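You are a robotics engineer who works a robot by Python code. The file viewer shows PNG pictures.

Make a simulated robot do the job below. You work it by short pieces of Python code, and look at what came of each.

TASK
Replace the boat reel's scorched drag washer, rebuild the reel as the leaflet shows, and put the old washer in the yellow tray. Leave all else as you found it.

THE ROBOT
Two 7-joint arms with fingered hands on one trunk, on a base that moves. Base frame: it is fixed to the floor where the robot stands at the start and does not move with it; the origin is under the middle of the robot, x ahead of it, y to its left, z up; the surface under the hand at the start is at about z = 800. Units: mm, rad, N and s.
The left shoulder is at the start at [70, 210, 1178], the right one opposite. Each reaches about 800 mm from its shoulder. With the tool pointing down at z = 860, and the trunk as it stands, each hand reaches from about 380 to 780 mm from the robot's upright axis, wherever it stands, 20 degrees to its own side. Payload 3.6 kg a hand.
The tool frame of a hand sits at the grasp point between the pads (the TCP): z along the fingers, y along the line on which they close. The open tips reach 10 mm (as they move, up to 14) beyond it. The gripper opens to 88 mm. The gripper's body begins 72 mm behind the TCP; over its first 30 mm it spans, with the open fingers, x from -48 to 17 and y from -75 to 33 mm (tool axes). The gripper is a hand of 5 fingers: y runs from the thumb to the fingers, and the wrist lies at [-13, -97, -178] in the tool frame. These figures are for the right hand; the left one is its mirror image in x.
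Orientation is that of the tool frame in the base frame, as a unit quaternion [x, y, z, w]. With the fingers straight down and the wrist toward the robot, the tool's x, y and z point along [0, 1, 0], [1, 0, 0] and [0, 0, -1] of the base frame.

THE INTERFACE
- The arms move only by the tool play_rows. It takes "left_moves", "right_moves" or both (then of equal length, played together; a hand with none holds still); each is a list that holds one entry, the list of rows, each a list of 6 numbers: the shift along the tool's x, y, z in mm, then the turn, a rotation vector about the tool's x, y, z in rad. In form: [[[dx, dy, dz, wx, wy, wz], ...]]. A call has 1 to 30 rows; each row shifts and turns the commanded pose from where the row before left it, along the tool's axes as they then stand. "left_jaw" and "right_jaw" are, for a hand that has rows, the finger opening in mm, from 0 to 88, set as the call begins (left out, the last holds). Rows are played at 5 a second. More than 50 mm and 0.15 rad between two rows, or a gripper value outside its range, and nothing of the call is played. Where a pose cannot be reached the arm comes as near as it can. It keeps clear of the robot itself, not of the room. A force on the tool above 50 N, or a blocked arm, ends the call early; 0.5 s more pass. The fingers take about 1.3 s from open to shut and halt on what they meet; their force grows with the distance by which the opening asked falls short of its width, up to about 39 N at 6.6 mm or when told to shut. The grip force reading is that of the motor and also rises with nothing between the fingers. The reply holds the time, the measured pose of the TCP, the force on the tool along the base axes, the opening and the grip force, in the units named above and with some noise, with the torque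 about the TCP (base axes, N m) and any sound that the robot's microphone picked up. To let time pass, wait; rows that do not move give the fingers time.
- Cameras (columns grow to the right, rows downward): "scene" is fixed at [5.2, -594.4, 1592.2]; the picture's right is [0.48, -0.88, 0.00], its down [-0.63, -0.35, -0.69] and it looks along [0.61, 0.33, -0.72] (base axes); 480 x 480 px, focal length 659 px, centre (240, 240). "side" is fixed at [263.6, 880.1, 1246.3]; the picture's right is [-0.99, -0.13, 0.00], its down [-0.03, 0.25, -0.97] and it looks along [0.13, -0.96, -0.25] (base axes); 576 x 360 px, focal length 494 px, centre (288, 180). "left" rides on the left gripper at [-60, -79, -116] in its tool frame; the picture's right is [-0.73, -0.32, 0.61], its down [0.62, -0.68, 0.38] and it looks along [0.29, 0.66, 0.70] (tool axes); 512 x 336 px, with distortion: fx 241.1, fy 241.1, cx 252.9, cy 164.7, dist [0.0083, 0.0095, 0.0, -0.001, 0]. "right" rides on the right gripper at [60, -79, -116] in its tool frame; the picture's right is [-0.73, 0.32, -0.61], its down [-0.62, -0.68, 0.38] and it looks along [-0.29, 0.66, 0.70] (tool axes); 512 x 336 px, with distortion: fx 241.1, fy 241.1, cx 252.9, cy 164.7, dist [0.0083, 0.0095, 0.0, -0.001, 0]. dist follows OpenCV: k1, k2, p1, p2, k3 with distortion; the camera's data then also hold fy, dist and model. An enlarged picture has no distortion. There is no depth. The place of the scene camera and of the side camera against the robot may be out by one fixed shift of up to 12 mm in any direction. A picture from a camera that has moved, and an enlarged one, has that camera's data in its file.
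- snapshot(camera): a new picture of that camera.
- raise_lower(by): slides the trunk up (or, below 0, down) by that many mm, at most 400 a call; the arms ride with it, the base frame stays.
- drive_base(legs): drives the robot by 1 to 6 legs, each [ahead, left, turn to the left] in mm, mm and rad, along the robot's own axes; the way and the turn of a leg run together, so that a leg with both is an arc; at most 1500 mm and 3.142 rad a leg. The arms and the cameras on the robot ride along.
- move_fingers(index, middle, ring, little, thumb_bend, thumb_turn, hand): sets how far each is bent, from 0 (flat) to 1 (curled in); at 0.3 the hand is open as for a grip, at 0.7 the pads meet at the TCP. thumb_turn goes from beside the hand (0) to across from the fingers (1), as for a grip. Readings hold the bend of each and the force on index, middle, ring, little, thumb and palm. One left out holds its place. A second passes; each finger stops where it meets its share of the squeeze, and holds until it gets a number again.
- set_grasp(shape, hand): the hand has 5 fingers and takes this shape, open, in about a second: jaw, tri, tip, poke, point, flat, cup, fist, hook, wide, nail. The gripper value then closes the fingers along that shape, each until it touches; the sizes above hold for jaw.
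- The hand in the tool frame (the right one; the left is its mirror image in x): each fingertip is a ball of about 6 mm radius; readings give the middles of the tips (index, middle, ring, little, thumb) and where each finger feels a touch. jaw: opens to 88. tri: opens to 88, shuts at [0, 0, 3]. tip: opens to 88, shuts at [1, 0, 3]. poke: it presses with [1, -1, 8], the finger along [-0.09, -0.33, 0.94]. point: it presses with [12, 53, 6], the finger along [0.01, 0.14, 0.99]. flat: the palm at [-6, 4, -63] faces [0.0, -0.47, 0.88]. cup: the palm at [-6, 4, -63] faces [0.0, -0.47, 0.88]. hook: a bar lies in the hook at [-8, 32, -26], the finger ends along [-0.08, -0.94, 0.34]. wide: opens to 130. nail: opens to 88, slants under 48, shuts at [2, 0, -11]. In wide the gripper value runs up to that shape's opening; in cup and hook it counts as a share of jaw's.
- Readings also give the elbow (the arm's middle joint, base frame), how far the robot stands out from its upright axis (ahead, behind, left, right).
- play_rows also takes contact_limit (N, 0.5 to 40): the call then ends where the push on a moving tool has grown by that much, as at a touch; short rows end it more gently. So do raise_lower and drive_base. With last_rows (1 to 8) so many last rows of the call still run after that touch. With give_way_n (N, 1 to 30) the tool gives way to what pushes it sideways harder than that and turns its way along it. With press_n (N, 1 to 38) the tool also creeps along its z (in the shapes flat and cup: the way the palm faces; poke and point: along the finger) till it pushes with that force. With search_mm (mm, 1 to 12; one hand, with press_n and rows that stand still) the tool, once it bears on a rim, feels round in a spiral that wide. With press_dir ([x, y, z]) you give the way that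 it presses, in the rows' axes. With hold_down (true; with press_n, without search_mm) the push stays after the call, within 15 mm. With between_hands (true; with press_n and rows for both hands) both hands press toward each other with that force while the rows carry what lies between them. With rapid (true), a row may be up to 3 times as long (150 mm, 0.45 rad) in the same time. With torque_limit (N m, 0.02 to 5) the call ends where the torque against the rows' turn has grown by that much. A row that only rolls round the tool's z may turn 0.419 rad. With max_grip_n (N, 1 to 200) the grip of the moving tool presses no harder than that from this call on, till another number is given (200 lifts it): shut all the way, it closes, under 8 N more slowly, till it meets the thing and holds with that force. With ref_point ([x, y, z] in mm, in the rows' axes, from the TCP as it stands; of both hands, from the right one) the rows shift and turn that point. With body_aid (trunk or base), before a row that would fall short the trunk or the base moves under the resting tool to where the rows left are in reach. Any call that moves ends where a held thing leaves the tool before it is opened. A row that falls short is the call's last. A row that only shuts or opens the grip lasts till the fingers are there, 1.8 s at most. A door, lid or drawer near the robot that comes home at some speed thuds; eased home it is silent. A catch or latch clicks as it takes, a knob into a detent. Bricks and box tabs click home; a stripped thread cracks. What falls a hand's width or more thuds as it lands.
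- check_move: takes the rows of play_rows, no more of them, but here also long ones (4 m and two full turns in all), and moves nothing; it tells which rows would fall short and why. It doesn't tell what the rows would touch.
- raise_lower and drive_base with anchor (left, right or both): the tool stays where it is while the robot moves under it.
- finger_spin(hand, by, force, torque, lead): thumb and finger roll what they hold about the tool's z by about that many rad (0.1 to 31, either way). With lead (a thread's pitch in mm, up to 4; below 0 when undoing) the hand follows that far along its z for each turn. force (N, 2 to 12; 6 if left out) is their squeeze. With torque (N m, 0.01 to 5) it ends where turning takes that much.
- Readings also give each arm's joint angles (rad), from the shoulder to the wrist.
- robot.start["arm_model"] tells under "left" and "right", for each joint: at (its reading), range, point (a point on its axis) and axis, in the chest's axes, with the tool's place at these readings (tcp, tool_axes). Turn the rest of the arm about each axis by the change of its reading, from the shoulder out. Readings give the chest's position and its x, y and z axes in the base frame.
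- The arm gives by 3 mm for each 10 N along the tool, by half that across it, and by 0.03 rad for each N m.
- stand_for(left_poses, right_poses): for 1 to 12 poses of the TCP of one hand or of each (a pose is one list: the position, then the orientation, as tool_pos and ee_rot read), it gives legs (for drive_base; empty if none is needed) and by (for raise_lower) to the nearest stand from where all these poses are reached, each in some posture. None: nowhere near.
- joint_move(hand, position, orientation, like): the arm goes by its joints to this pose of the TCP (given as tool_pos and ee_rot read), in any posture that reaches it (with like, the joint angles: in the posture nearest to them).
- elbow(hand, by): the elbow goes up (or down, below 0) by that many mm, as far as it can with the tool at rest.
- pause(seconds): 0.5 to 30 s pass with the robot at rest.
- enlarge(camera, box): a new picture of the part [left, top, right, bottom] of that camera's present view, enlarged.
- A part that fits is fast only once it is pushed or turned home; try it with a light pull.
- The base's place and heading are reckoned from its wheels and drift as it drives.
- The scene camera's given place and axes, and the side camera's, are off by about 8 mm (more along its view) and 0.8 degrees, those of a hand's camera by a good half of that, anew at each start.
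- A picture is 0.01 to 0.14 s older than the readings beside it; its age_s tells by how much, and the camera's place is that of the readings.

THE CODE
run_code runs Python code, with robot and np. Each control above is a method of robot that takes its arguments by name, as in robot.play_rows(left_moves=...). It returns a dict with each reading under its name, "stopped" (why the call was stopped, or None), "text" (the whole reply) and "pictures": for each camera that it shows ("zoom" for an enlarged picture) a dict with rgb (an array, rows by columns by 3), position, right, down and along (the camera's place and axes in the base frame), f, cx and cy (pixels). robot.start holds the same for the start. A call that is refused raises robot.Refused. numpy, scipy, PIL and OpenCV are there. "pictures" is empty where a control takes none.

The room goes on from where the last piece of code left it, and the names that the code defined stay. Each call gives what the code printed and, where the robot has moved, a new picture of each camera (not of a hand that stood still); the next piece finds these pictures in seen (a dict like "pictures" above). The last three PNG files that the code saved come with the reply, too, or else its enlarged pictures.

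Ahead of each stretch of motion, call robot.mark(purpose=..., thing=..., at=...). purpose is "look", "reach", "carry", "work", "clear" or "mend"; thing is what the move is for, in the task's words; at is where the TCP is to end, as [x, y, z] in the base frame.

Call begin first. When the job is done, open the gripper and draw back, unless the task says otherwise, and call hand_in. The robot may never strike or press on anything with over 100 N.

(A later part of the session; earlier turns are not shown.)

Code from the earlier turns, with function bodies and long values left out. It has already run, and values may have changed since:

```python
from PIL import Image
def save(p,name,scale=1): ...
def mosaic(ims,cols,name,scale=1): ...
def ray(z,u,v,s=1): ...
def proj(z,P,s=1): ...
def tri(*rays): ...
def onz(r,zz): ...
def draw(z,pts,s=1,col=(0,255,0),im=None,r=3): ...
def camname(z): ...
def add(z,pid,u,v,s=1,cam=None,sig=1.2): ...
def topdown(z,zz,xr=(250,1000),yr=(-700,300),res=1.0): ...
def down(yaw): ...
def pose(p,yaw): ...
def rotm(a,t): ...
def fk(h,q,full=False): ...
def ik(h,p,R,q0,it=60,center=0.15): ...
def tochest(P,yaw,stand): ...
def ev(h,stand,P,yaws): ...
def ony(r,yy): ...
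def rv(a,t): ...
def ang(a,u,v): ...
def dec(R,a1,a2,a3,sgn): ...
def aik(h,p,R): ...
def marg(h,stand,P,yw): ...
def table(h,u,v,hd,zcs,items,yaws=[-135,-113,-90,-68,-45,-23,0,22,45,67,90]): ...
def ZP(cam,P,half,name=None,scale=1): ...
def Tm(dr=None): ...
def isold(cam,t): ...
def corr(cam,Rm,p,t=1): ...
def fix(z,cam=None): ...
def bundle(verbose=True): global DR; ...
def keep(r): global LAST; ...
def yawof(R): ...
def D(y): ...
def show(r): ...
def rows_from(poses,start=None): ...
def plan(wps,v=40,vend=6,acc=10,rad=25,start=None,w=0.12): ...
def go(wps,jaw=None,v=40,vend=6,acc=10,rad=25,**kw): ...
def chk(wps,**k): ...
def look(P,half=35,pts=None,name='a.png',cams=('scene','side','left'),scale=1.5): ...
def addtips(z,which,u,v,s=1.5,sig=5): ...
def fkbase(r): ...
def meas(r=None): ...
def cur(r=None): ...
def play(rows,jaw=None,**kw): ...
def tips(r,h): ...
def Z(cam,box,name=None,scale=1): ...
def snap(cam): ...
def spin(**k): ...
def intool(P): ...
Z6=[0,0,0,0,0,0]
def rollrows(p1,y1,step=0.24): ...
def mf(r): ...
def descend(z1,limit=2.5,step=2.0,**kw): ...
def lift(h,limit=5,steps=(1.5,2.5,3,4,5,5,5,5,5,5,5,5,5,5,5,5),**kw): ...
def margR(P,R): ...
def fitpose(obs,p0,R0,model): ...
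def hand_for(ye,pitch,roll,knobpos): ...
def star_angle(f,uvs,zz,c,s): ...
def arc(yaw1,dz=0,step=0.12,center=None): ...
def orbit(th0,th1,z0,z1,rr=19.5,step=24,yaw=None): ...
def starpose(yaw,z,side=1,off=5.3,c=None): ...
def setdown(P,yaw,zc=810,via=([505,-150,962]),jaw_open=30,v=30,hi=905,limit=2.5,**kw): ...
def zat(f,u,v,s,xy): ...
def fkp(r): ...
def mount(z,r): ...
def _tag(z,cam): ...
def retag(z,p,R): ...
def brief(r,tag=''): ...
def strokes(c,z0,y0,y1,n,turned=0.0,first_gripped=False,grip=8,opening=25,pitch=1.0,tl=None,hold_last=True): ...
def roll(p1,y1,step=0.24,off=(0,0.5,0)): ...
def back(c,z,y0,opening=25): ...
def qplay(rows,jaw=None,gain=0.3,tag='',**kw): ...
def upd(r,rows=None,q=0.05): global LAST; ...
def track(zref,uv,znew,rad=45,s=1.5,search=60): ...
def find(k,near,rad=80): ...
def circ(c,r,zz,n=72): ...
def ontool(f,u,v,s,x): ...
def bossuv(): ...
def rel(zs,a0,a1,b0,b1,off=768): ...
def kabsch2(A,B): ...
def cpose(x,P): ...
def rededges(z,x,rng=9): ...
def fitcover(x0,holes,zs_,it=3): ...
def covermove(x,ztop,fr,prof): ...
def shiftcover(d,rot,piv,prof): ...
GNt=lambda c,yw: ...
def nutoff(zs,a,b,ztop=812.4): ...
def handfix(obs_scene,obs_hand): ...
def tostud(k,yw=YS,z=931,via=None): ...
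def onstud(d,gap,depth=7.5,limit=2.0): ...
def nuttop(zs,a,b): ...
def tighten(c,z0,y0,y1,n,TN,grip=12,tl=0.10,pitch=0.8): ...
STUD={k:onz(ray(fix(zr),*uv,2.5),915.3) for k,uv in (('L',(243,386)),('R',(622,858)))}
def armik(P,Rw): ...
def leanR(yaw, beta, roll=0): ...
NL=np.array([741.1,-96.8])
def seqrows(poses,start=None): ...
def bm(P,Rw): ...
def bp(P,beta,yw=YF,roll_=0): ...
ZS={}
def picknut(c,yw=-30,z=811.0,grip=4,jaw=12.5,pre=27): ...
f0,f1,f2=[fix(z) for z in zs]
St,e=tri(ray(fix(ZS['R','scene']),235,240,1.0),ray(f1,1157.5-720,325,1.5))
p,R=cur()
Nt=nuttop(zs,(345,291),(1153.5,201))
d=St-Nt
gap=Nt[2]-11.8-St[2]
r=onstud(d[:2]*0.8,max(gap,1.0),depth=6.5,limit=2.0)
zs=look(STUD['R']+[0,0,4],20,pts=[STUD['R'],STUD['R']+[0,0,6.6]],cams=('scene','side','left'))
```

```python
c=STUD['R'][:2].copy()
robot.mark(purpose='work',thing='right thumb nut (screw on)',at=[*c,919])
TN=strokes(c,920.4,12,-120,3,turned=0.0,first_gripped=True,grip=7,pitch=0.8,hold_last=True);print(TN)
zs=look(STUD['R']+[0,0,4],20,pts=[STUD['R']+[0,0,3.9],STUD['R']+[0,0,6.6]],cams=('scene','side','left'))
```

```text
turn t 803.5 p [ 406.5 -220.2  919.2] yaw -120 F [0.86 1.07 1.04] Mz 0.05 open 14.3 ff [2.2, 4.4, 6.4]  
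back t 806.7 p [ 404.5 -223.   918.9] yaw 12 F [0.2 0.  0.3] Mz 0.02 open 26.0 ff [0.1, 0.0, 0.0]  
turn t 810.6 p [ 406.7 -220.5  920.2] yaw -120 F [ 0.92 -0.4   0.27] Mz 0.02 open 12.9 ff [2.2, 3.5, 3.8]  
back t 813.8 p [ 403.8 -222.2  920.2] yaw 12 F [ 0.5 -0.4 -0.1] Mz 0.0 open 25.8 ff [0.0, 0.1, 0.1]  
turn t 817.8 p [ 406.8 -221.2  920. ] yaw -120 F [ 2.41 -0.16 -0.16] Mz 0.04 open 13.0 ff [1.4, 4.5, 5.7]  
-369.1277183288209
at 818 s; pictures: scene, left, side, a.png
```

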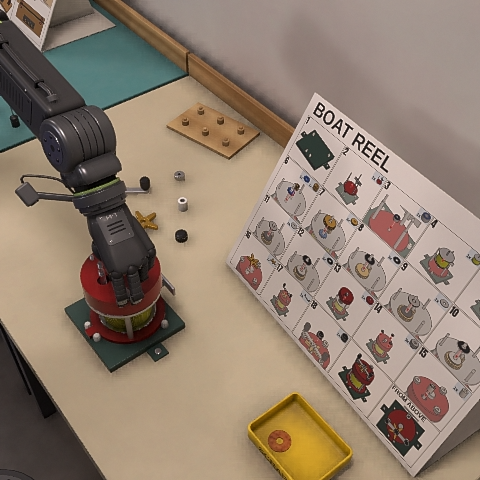

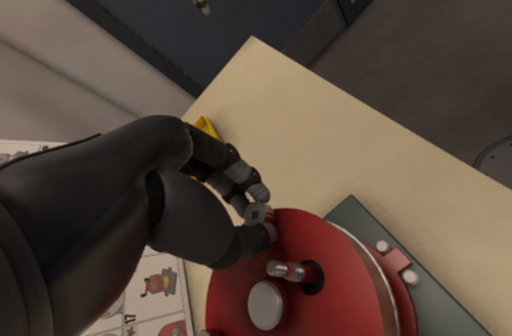

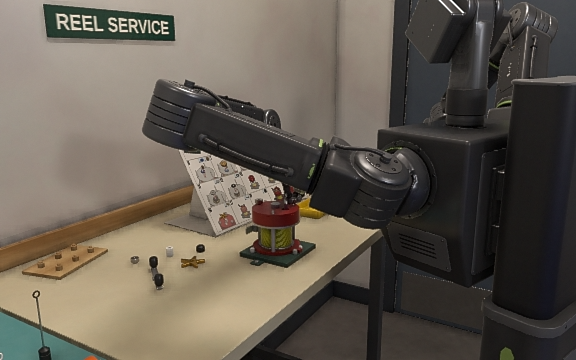

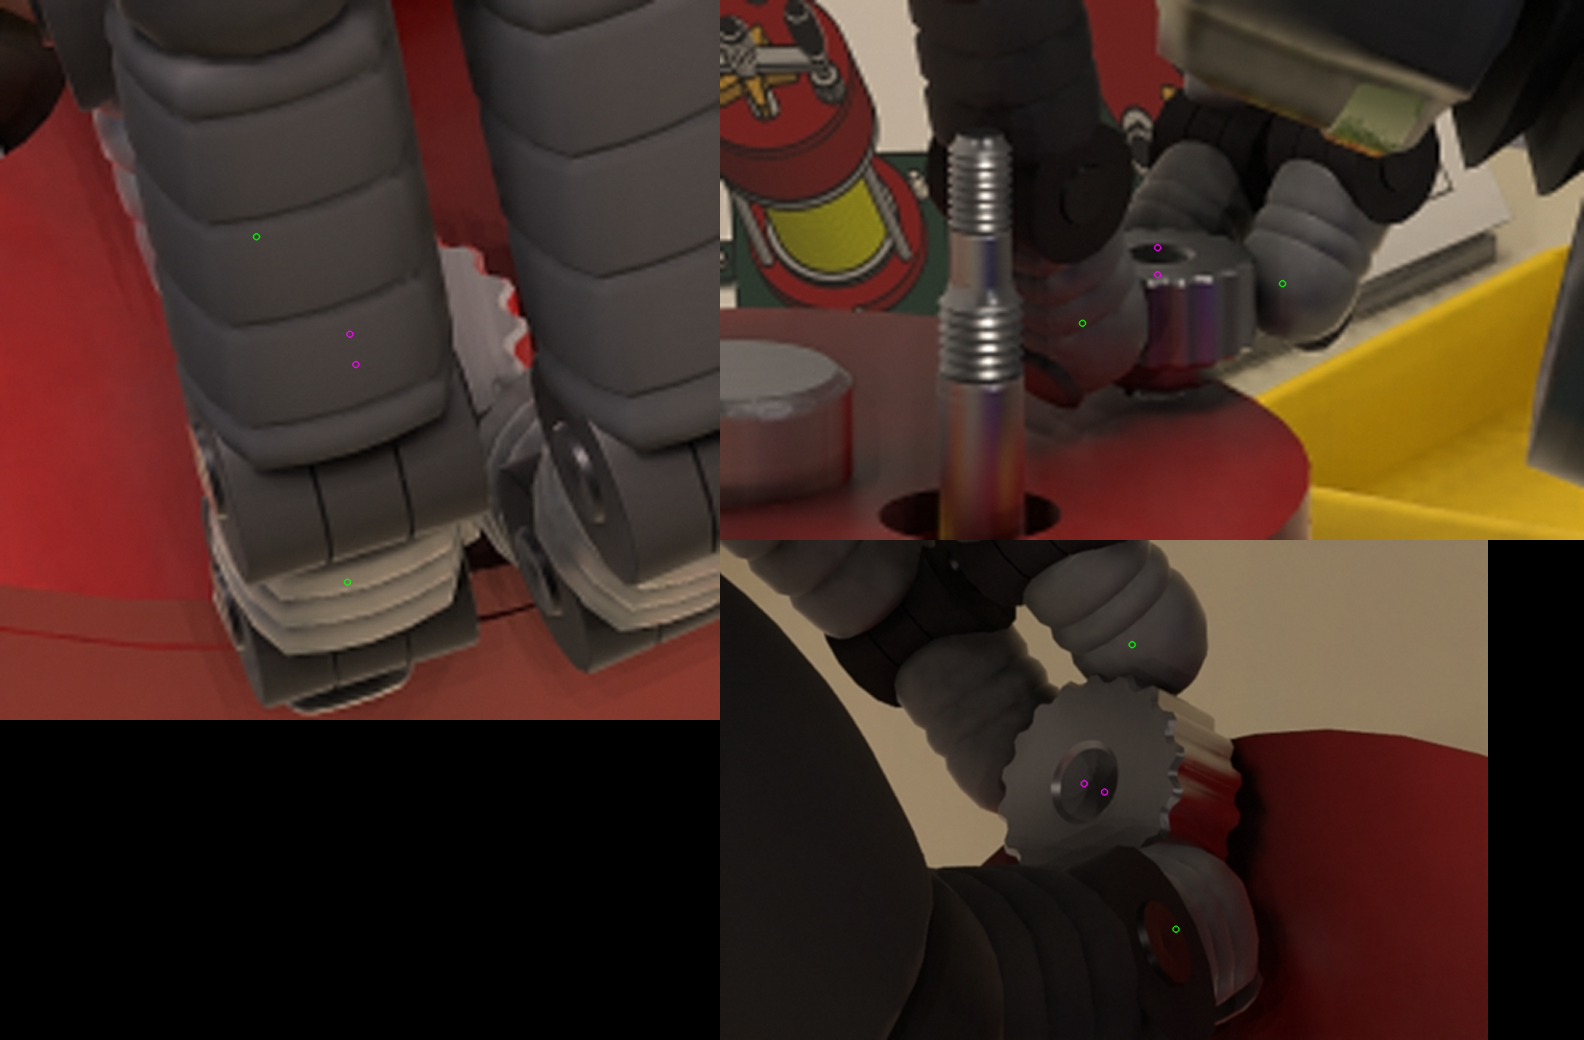

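```python
c=STUD['R'][:2]+[0.4,0]
back(c,920.4+0.8*TN/360,12)
TN=strokes(c,920.4,12,-120,5,turned=TN,grip=7,pitch=0.8,hold_last=True);print(TN)
zs=look(STUD['R']+[0,0,4],20,pts=[STUD['R']+[0,0,3.9],STUD['R']+[0,0,6.6]],cams=('side','left'))
```

```text
back t 821.2 p [ 406.4 -221.   920.5] yaw 12 F [-0.5  0.  -0.6] Mz 0.01 open 24.8 ff [0.1, 0.0, 0.1]  
turn t 824.6 p [ 408.8 -221.9  919.2] yaw -120 F [ 2.3  -4.01  1.28] Mz 0.01 open 9.8 ff [4.7, 7.6, 6.0]  
back t 828.6 p [ 405.  -222.8  919.2] yaw 12 F [ 0.5  0.  -0.6] Mz -0.03 open 26.8 ff [0.1, 0.1, 0.1]  
turn t 832.1 p [ 406.5 -220.1  918.1] yaw -120 F [ 2.37 -1.49 -0.09] Mz 0.01 open 12.2 ff [2.2, 5.4, 6.2]  
back t 835.4 p [ 407.1 -220.3  918.3] yaw 12 F [0.2 0.6 0.2] Mz 0.01 open 24.5 ff [0.0, 0.0, 0.1]  
turn t 839.0 p [ 408.1 -222.1  918.5] yaw -120 F [ 3.61 -2.96  0.18] Mz 0.02 open 11.6 ff [3.5, 7.3, 6.5]  
back t 843.0 p [ 405.4 -221.7  919.2] yaw 12 F [0.9 1.1 0. ] Mz -0.03 open 25.2 ff [0.1, 0.0, 0.0]  
turn t 846.5 p [ 406.8 -221.9  917.9] yaw -120 F [ 0.8  -0.51 -0.12] Mz 0.02 open 11.8 ff [2.4, 2.8, 4.9]  
back t 849.7 p [ 404.8 -222.4  919.1] yaw 12 F [-0.8 -0.4  0.2] Mz -0.04 open 24.6 ff [0.0, 0.0, 0.1]  
turn t 853.4 p [ 406.8 -220.1  917.1] yaw -120 F [-0.3  -2.46  0.44] Mz 0.04 open 11.3 ff [3.7, 4.8, 5.3]  
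-1029.1976703602131
at 853 s; pictures: scene, side, a.png
```

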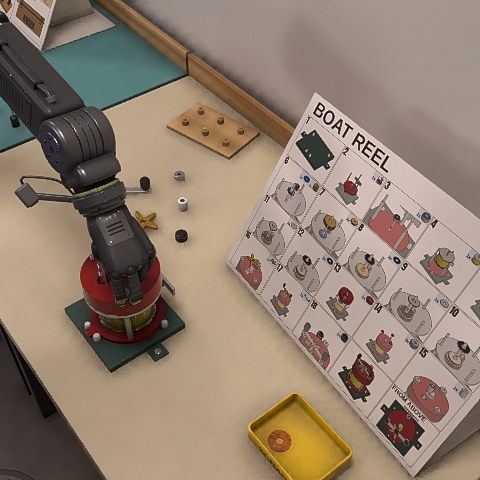

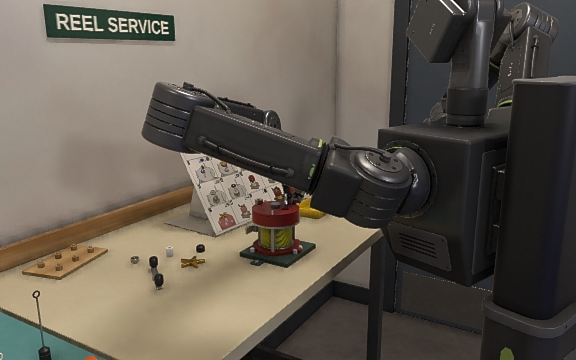

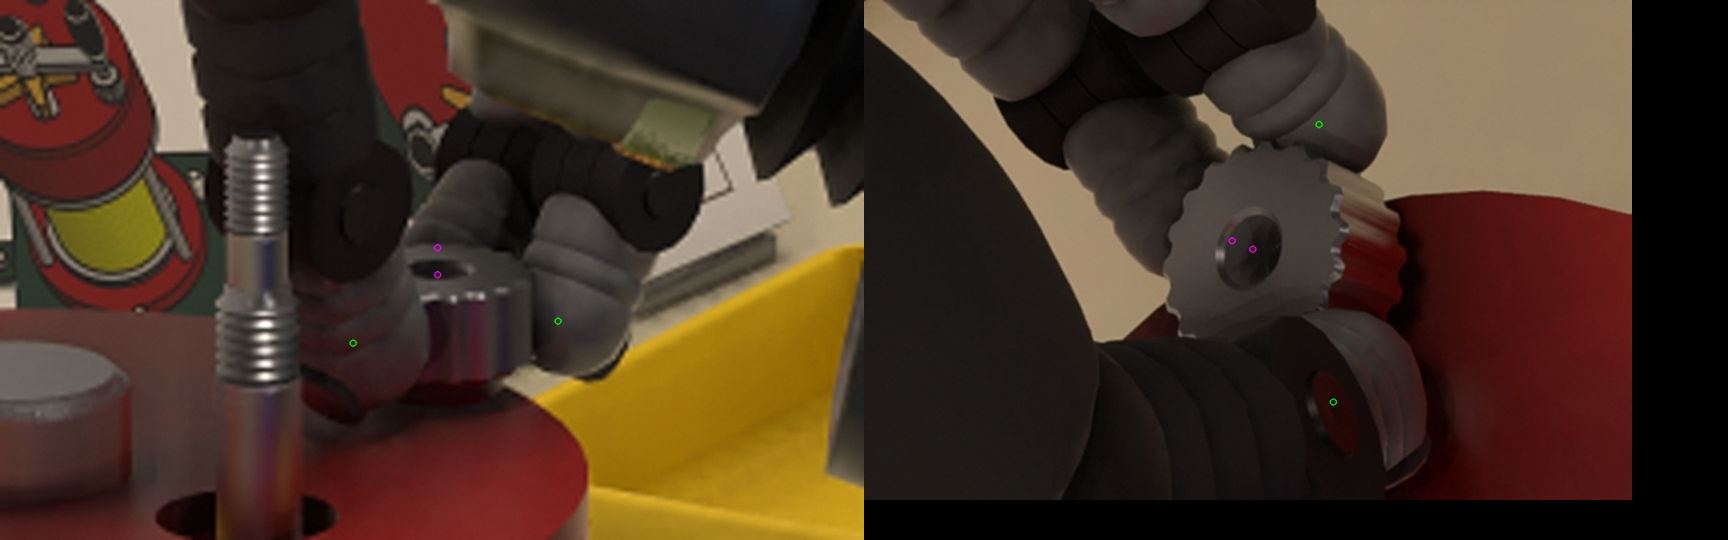

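```python
c=STUD['R'][:2]+[0.7,-0.5];Z0=921.5
back(c,Z0+0.8*TN/360,12)
TN,st=tighten(c,Z0,12,-120,2,TN,grip=13,tl=0.06);print(TN,st)
zs=look(STUD['R']+[0,0,4],20,pts=[STUD['R']+[0,0,3.9],STUD['R']+[0,0,6.6]],cams=('scene','side','left'))
```

```text
back t 856.6 p [ 406.2 -221.7  918.9] yaw 12 F [-0.2 -0.3 -0.1] Mz 0.02 open 27.1 ff [0.0, 0.1, 0.1]  
grip t 858.2 p [ 405.9 -222.   918.6] yaw 12 F [0.84 0.27 0.18] Mz -0.01 open 13.6 ff [4.0, 4.7, 6.3]  
turn t 861.6 p [ 406.9 -221.8  918. ] yaw -120 F [-1.52 -1.05  0.28] Mz 0.03 open 13.0 ff [4.1, 5.9, 6.8]  
back t 864.9 p [ 405.  -221.9  918.6] yaw 12 F [ 0.6 -1.  -0.4] Mz -0.03 open 24.4 ff [0.0, 0.1, 0.0]  
grip t 866.1 p [ 404.5 -220.5  919.9] yaw 12 F [-0.62  0.27  0.18] Mz -0.01 open 10.2 ff [5.5, 5.8, 11.8]  
turn t 869.6 p [ 409.5 -222.3  917.9] yaw -119 F [ 3.6  -0.09 -0.01] Mz 0.07 open 8.7 ff [7.2, 10.3, 13.1] stopped in row 15 (left hand): the torque grew by the amount asked; the commanded pose is now the measured one 
stopped in row 15 (left hand): the torque grew by the amount asked; the commanded pose is now the measured one
-1292.104070223878 True
at 870 s; pictures: scene, side, a.png
```

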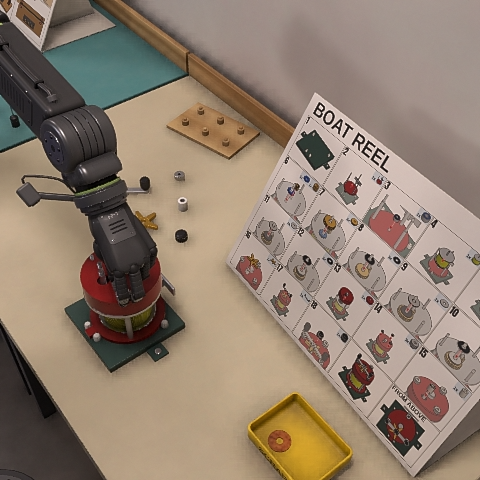

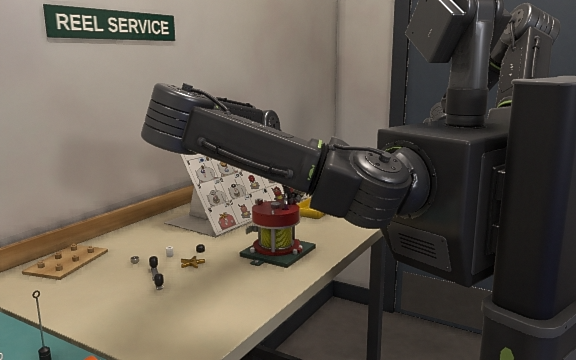

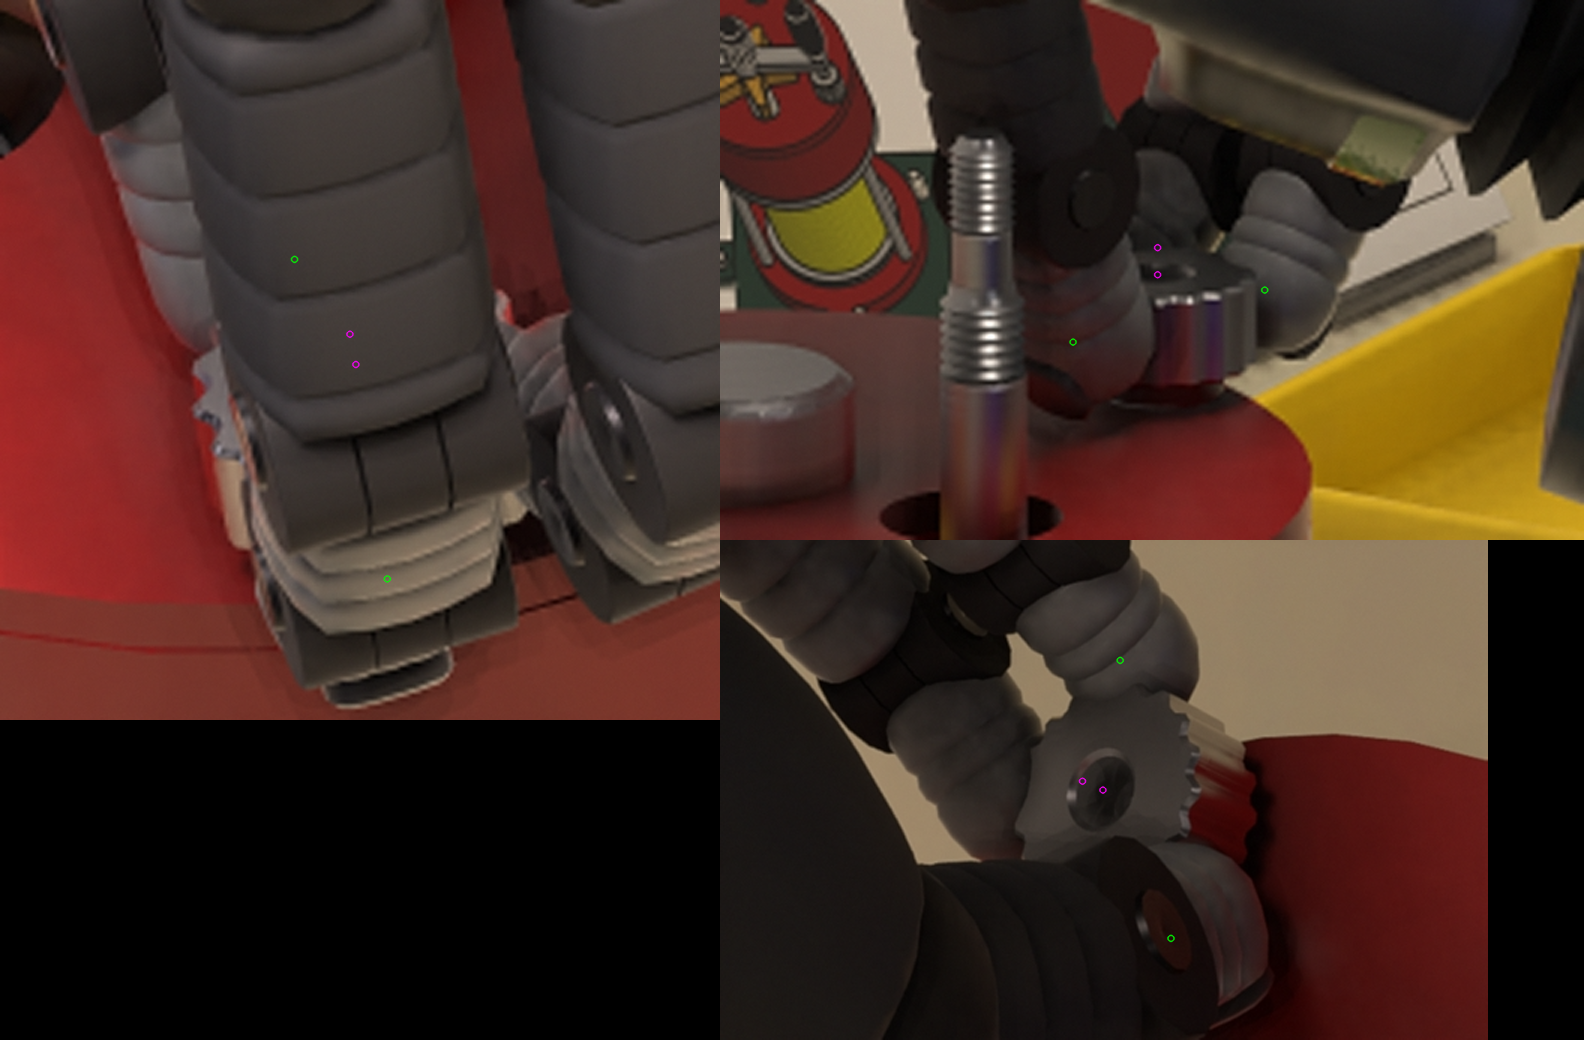

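```python
c=STUD['R'][:2]+[0.3,-0.2]
back(c,919.0,-15)
za=ZP('scene',STUD['R']+[0,0,4],14);zb=ZP('side',STUD['R']+[0,0,0],14)
qplay([Z6]*2,jaw=0,max_grip_n=14,tag='grip')
r=qplay(roll([*c,919.0],-45,step=0.09)+[Z6,Z6],tag='turn',torque_limit=0.07)
zc=ZP('scene',STUD['R']+[0,0,4],14);zd=ZP('side',STUD['R']+[0,0,0],14)
mosaic([za,zb,zc,zd],2,'a.png',1.2)
```

```text
back t 872.7 p [ 404.5 -220.5  919.4] yaw -15 F [-0.1 -0.6  1.1] Mz 0.01 open 23.9 ff [0.0, 0.0, 0.0]  
grip t 874.3 p [ 404.4 -220.6  919.3] yaw -15 F [ 0.68 -0.29  0.25] Mz 0.01 open 9.2 ff [7.5, 6.2, 9.9]  
turn t 876.2 p [ 406.6 -219.5  919.2] yaw -38 F [0.7 3.1 0. ] Mz 0.11 open 9.6 ff [8.3, 9.4, 14.4] stopped in row 6 (left hand): the torque grew by the amount asked; the commanded pose is now the measured one
at 876 s; pictures: scene, left, side, a.png
```

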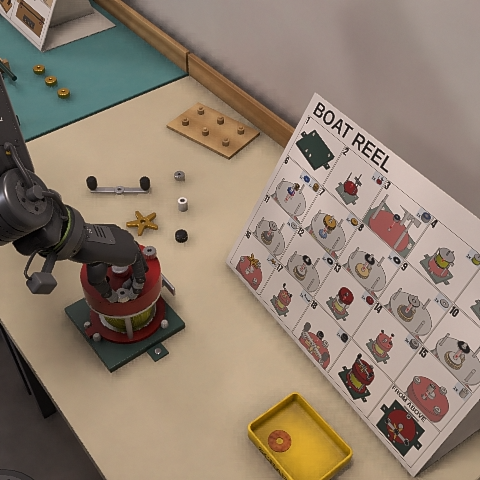

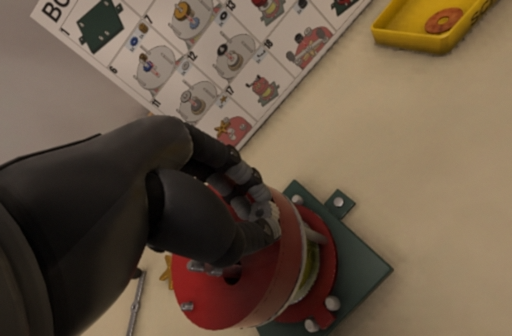

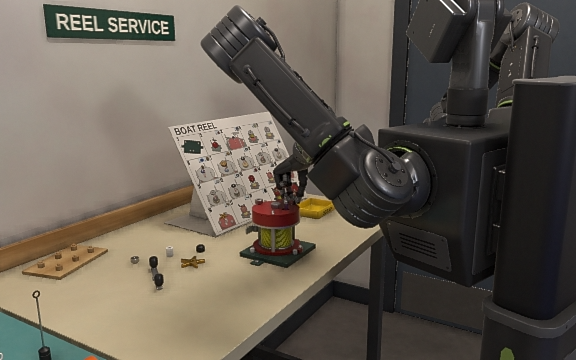

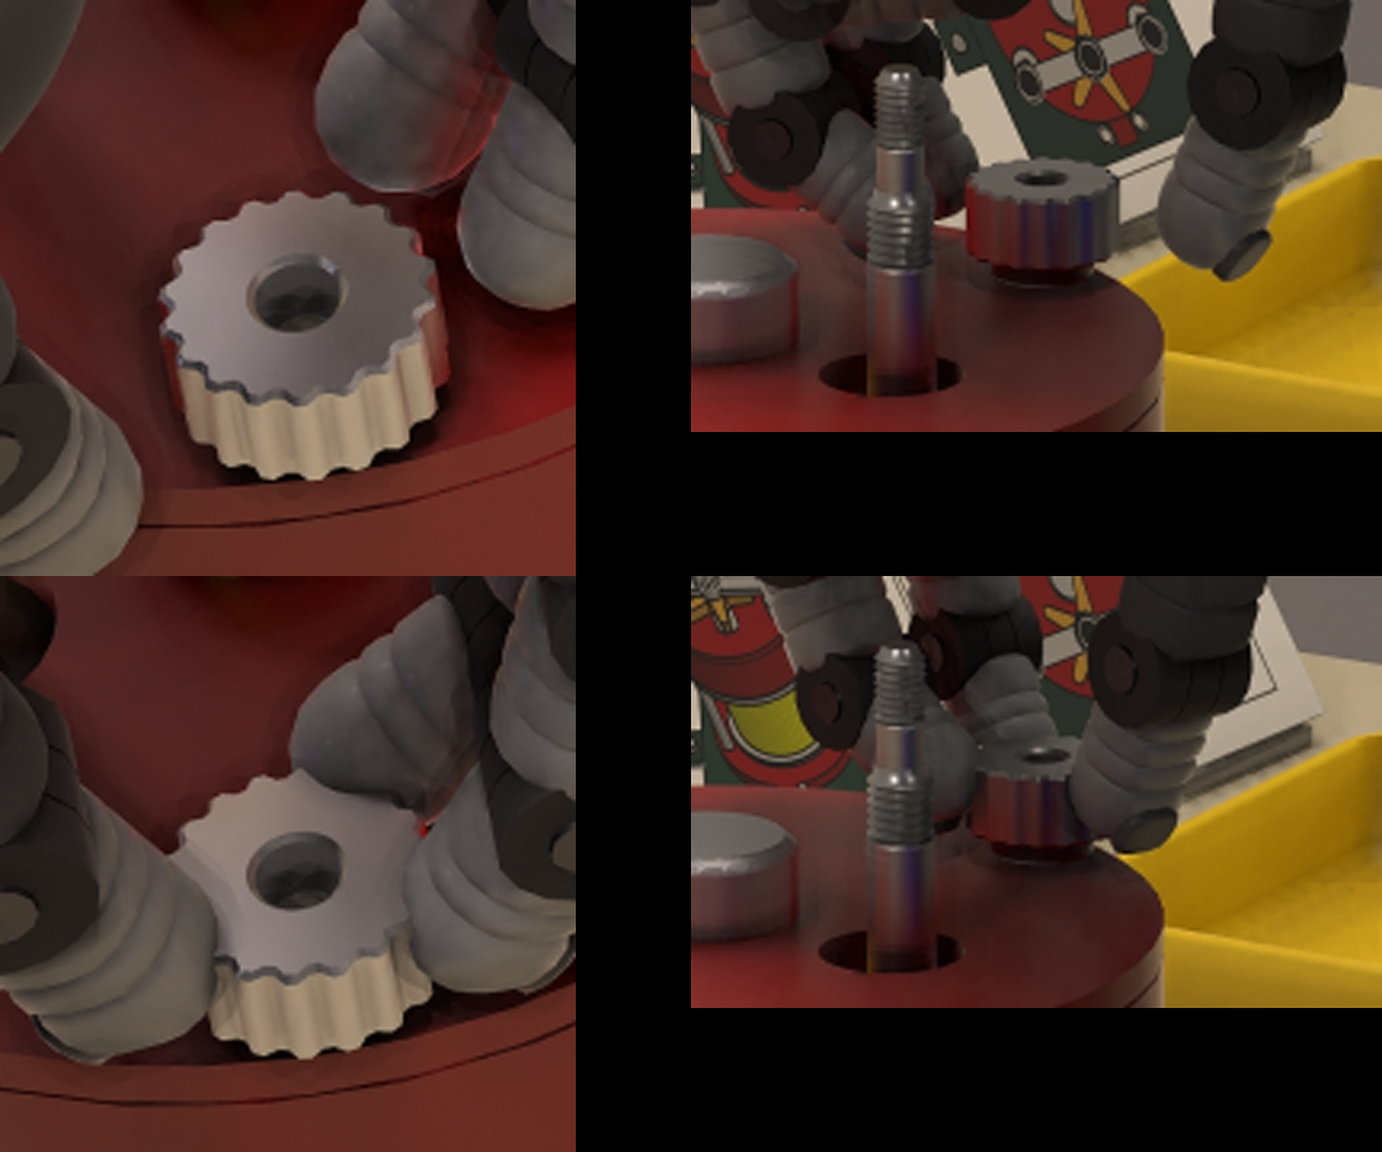

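```python
p,R=cur()
robot.mark(purpose='clear',thing='right thumb nut',at=[p[0],p[1],945])
r=qplay([Z6,Z6],jaw=27,tag='open')
p,R=cur();g=GNt(NL,-30)
robot.mark(purpose='reach',thing='left thumb nut',at=[*g,811])
wps=[([p[0],p[1]-1,948],R),([520,-205,958],-34),([700,-120,900],-30),([*g,860],-30),([*g,826],-30)]
r=go(wps,v=38,acc=8,vend=4,rad=25)
zs=look(np.r_[NL,810],26,cams=('scene','side','left'))
```

```text
open t 877.9 p [ 406.8 -220.3  920.2] yaw -38 F [ 0.36  0.62 -0.57] Mz 0.0 open 28.7 ff [0.1, 0.0, 0.0]  
t 881.8 stop: None | p [742.7 -98.8 825.4] yaw -30.3 tilt [ 0.01 -0.26] F [0.3, -0.3, -0.5] M [-0.02, 0.03, 0.02] open 28.7 grip 0.0 ff [0.0, 0.1, 0.0, 0.1, 0.1, 0.1]
   tips [[-6.6, 18.7, 3.8], [8.4, 19.3, 2.9], [21.3, -6.0, -47.1], [30.8, -6.3, -53.0], [0.1, -20.2, 2.0]] q [1.873, 1.056, -2.131, 1.613, 1.145, -0.838, 1.018] chest z 1049.7
   * left joints allow a turn about the tool's z of: [1.571, -1.396]
   est [741.61 -97.62 825.71]
at 882 s; pictures: scene, left, side, a.png
```

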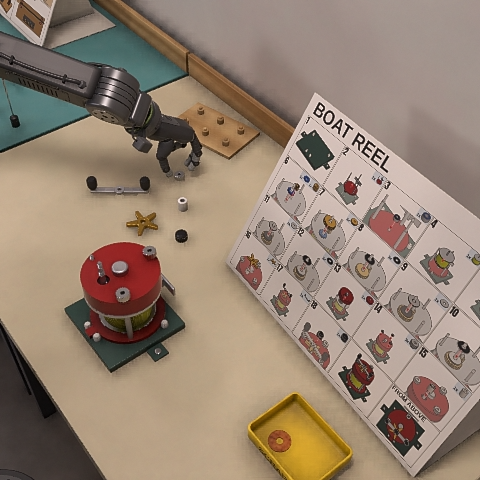

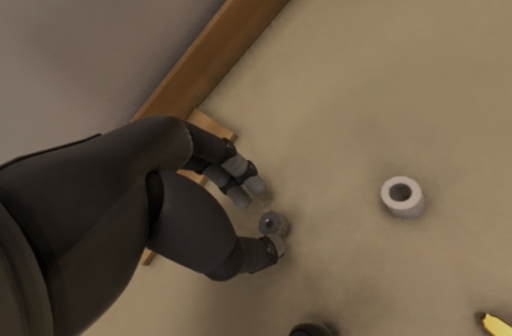

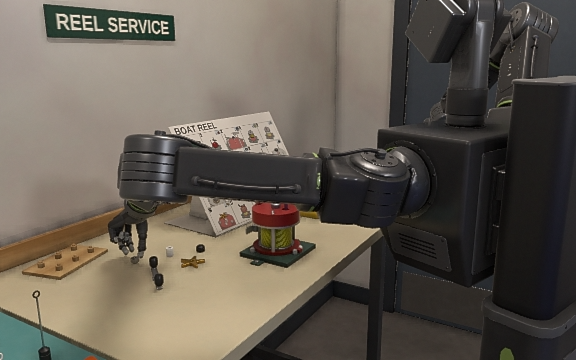

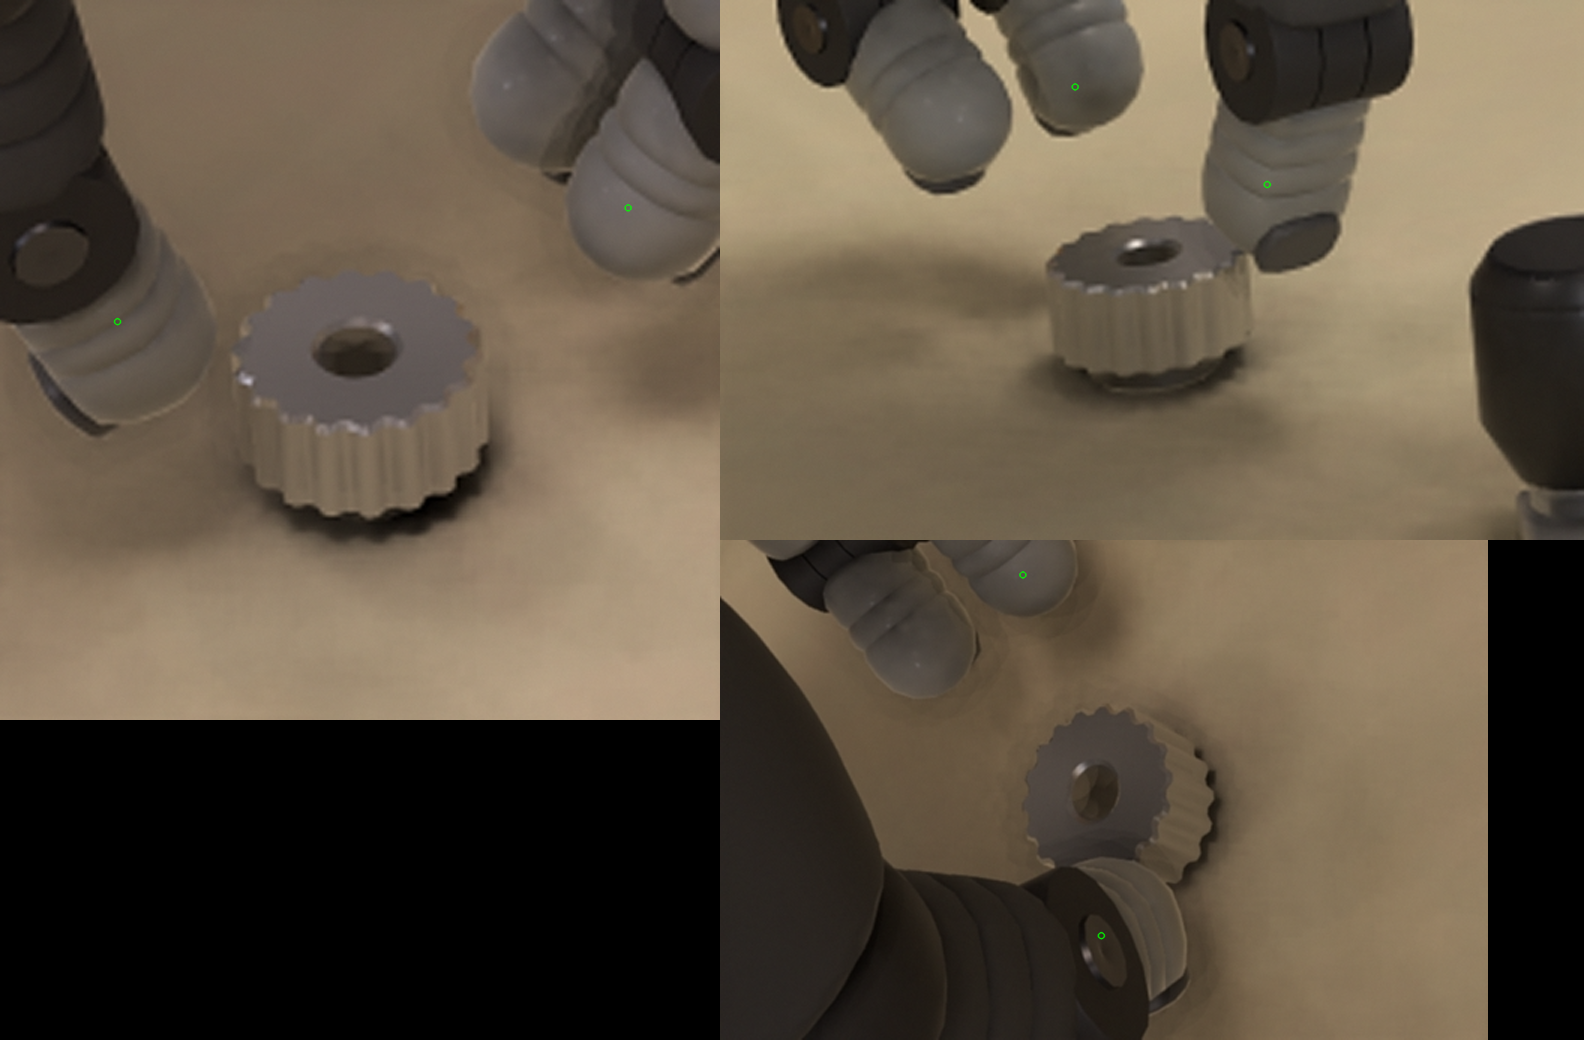

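```python
f0,f1,f2=[fix(z) for z in zs]
N1,e=tri(ray(f0,356,349,1.5),ray(f1,1148-720,252,1.5));N2=onz(ray(f2,1094-720,790-540,1.5),812.2);print(N1,e,N2)
c=(0.3*N1+0.7*N2)[:2]
r=picknut(c,pre=26)
zs=look(np.r_[c,808],24,cams=('scene','side','left'))
```

```text
[740.93 -96.8  812.02] [0.05, 0.05] [740.59 -96.58 812.2 ]
down t 883.6 p [738.1 -96.4 811.7] yaw -30 F [-0.2  0.2  0.7] Mz 0.01 open 24.4 ff [0.0, 0.0, 0.1]  
grip t 885.2 p [738.2 -96.4 811.8] yaw -30 F [-0.05 -0.17  0.07] Mz -0.01 open 13.8 ff [1.1, 1.0, 2.0]  
[[-7.9, 11.8, 3.5], [8.4, 12.6, 3.1], [20.6, -4.8, -49.8], [29.4, -6.8, -54.5], [-0.9, -12.7, 1.6]] [[-5.5, 7.7, 3.0], [5.7, 8.0, 2.8], None, None, [0.1, -8.3, 2.6]]
at 885 s; pictures: scene, left, side, a.png
```

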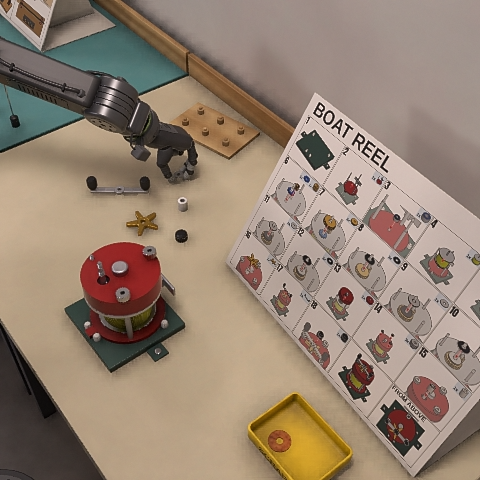

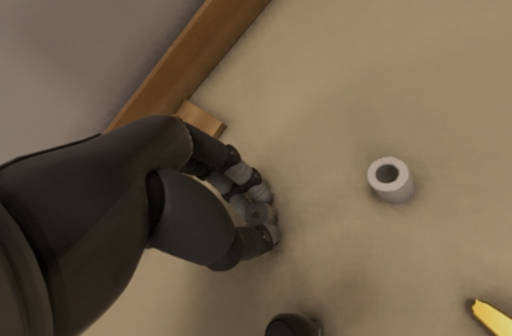

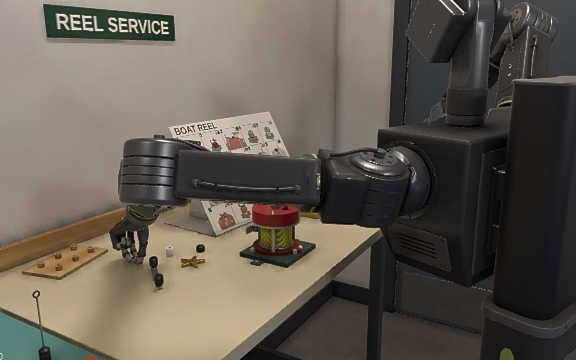

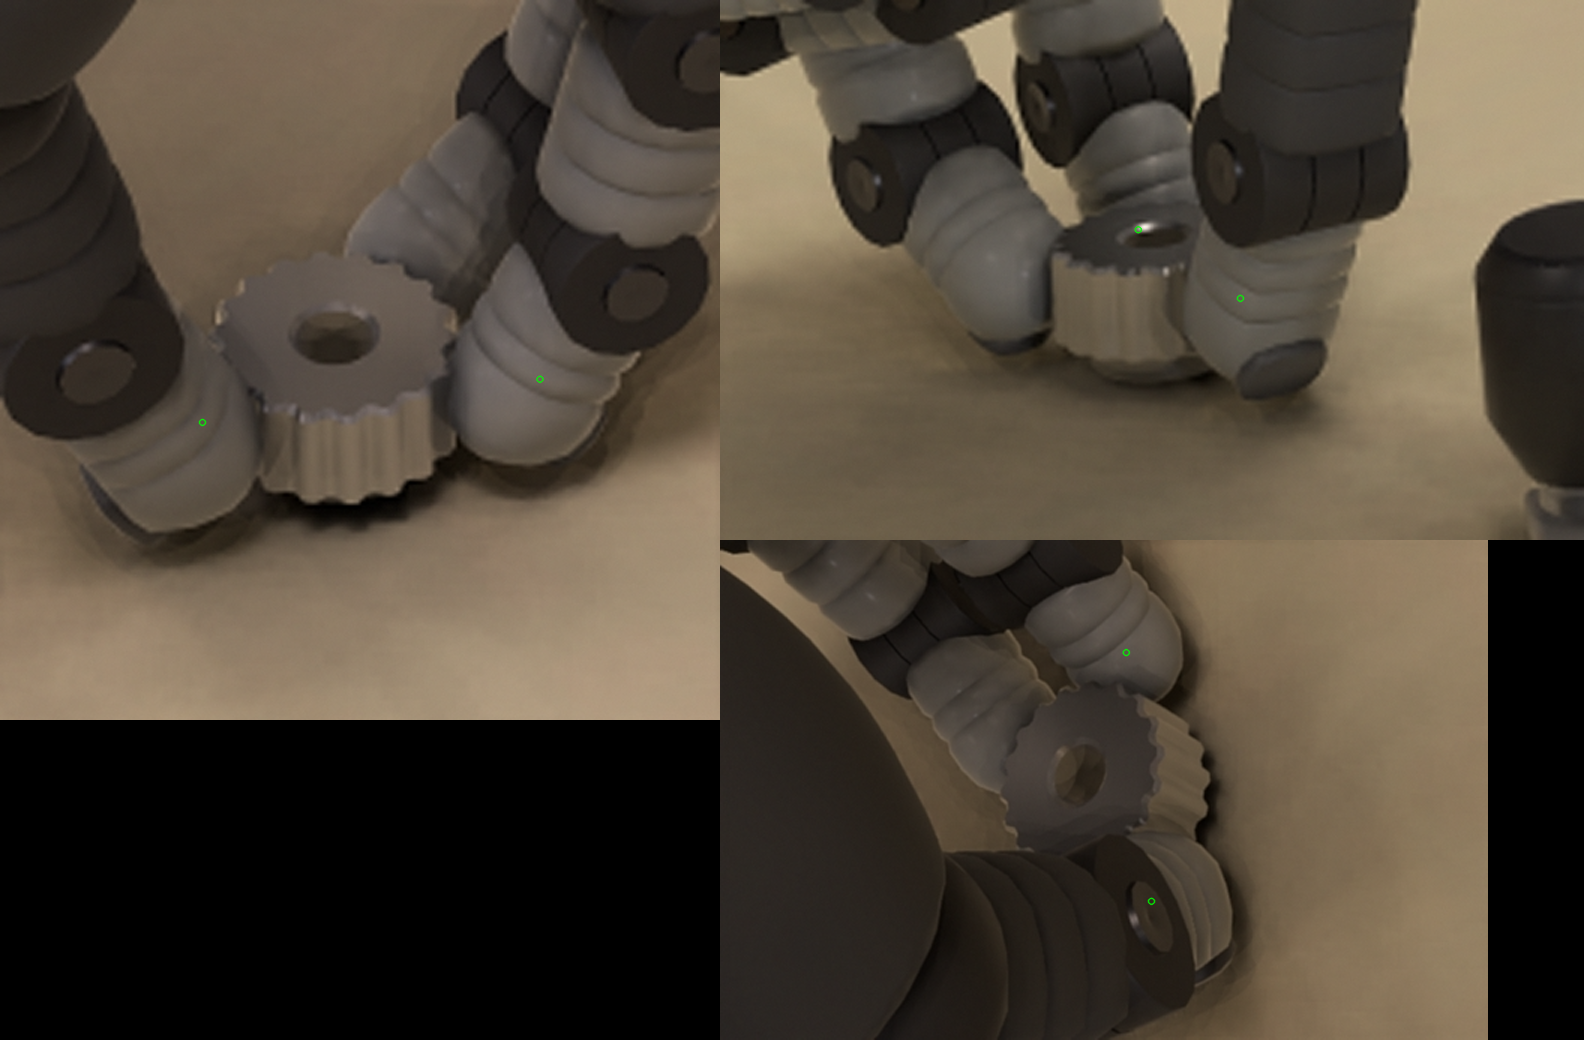

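```python
ZS['L','scene']=ZP('scene',STUD['L'],12)
g=GNt(STUD['L'][:2],-15)
robot.mark(purpose='carry',thing='left thumb nut',at=[*g,921])
p,R=cur()
wps=[([p[0],p[1],848],R),([610,-118,866],-24),([530,-132,936],-18),([*g,941],-15),([*g,928],-15)]
r=go(wps,v=22,acc=4,vend=2.5,rad=22)
print(r.get('left_touch'))
zs=look(STUD['L']+[0,0,6],20,pts=[STUD['L'],STUD['L']+[0,0,14]],cams=('scene','side','left'))
Image.fromarray(draw(fix(ZS['L','scene']),np.array([STUD['L']]),1.0,(0,255,0))).save('b.png')
```

```text
t 888.8 stop: stopped in row 16 (left hand): the held thing left the tool; the commanded pose is now the measured one | p [ 533.1 -132.8  928.1] yaw -18.8 tilt [-0.12 -0.23] F [0.3, -1.2, 0.2] M [0.03, 0.08, -0.03] open 15.0 grip 0.1 ff [0.0, 0.0, 0.1, 0.0, 0.1, 0.0]
   tips [[-7.9, 11.8, 3.5], [7.6, 12.2, 3.7], [20.9, -5.4, -47.2], [30.5, -7.5, -52.3], [-0.3, -13.2, 1.9]] q [2.307, 0.833, -2.196, 2.243, 1.264, -1.356, 1.81] chest z 1049.4
   * left joints allow a turn about the tool's z of: [2.618, -1.047]
   * heard: thud
   * stopped in row 16 (left hand): the held thing left the tool; the commanded pose is now the measured one
   est [ 533.1 -132.8  928.1]
None
at 889 s; pictures: scene, left, side, a.png, b.png
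```

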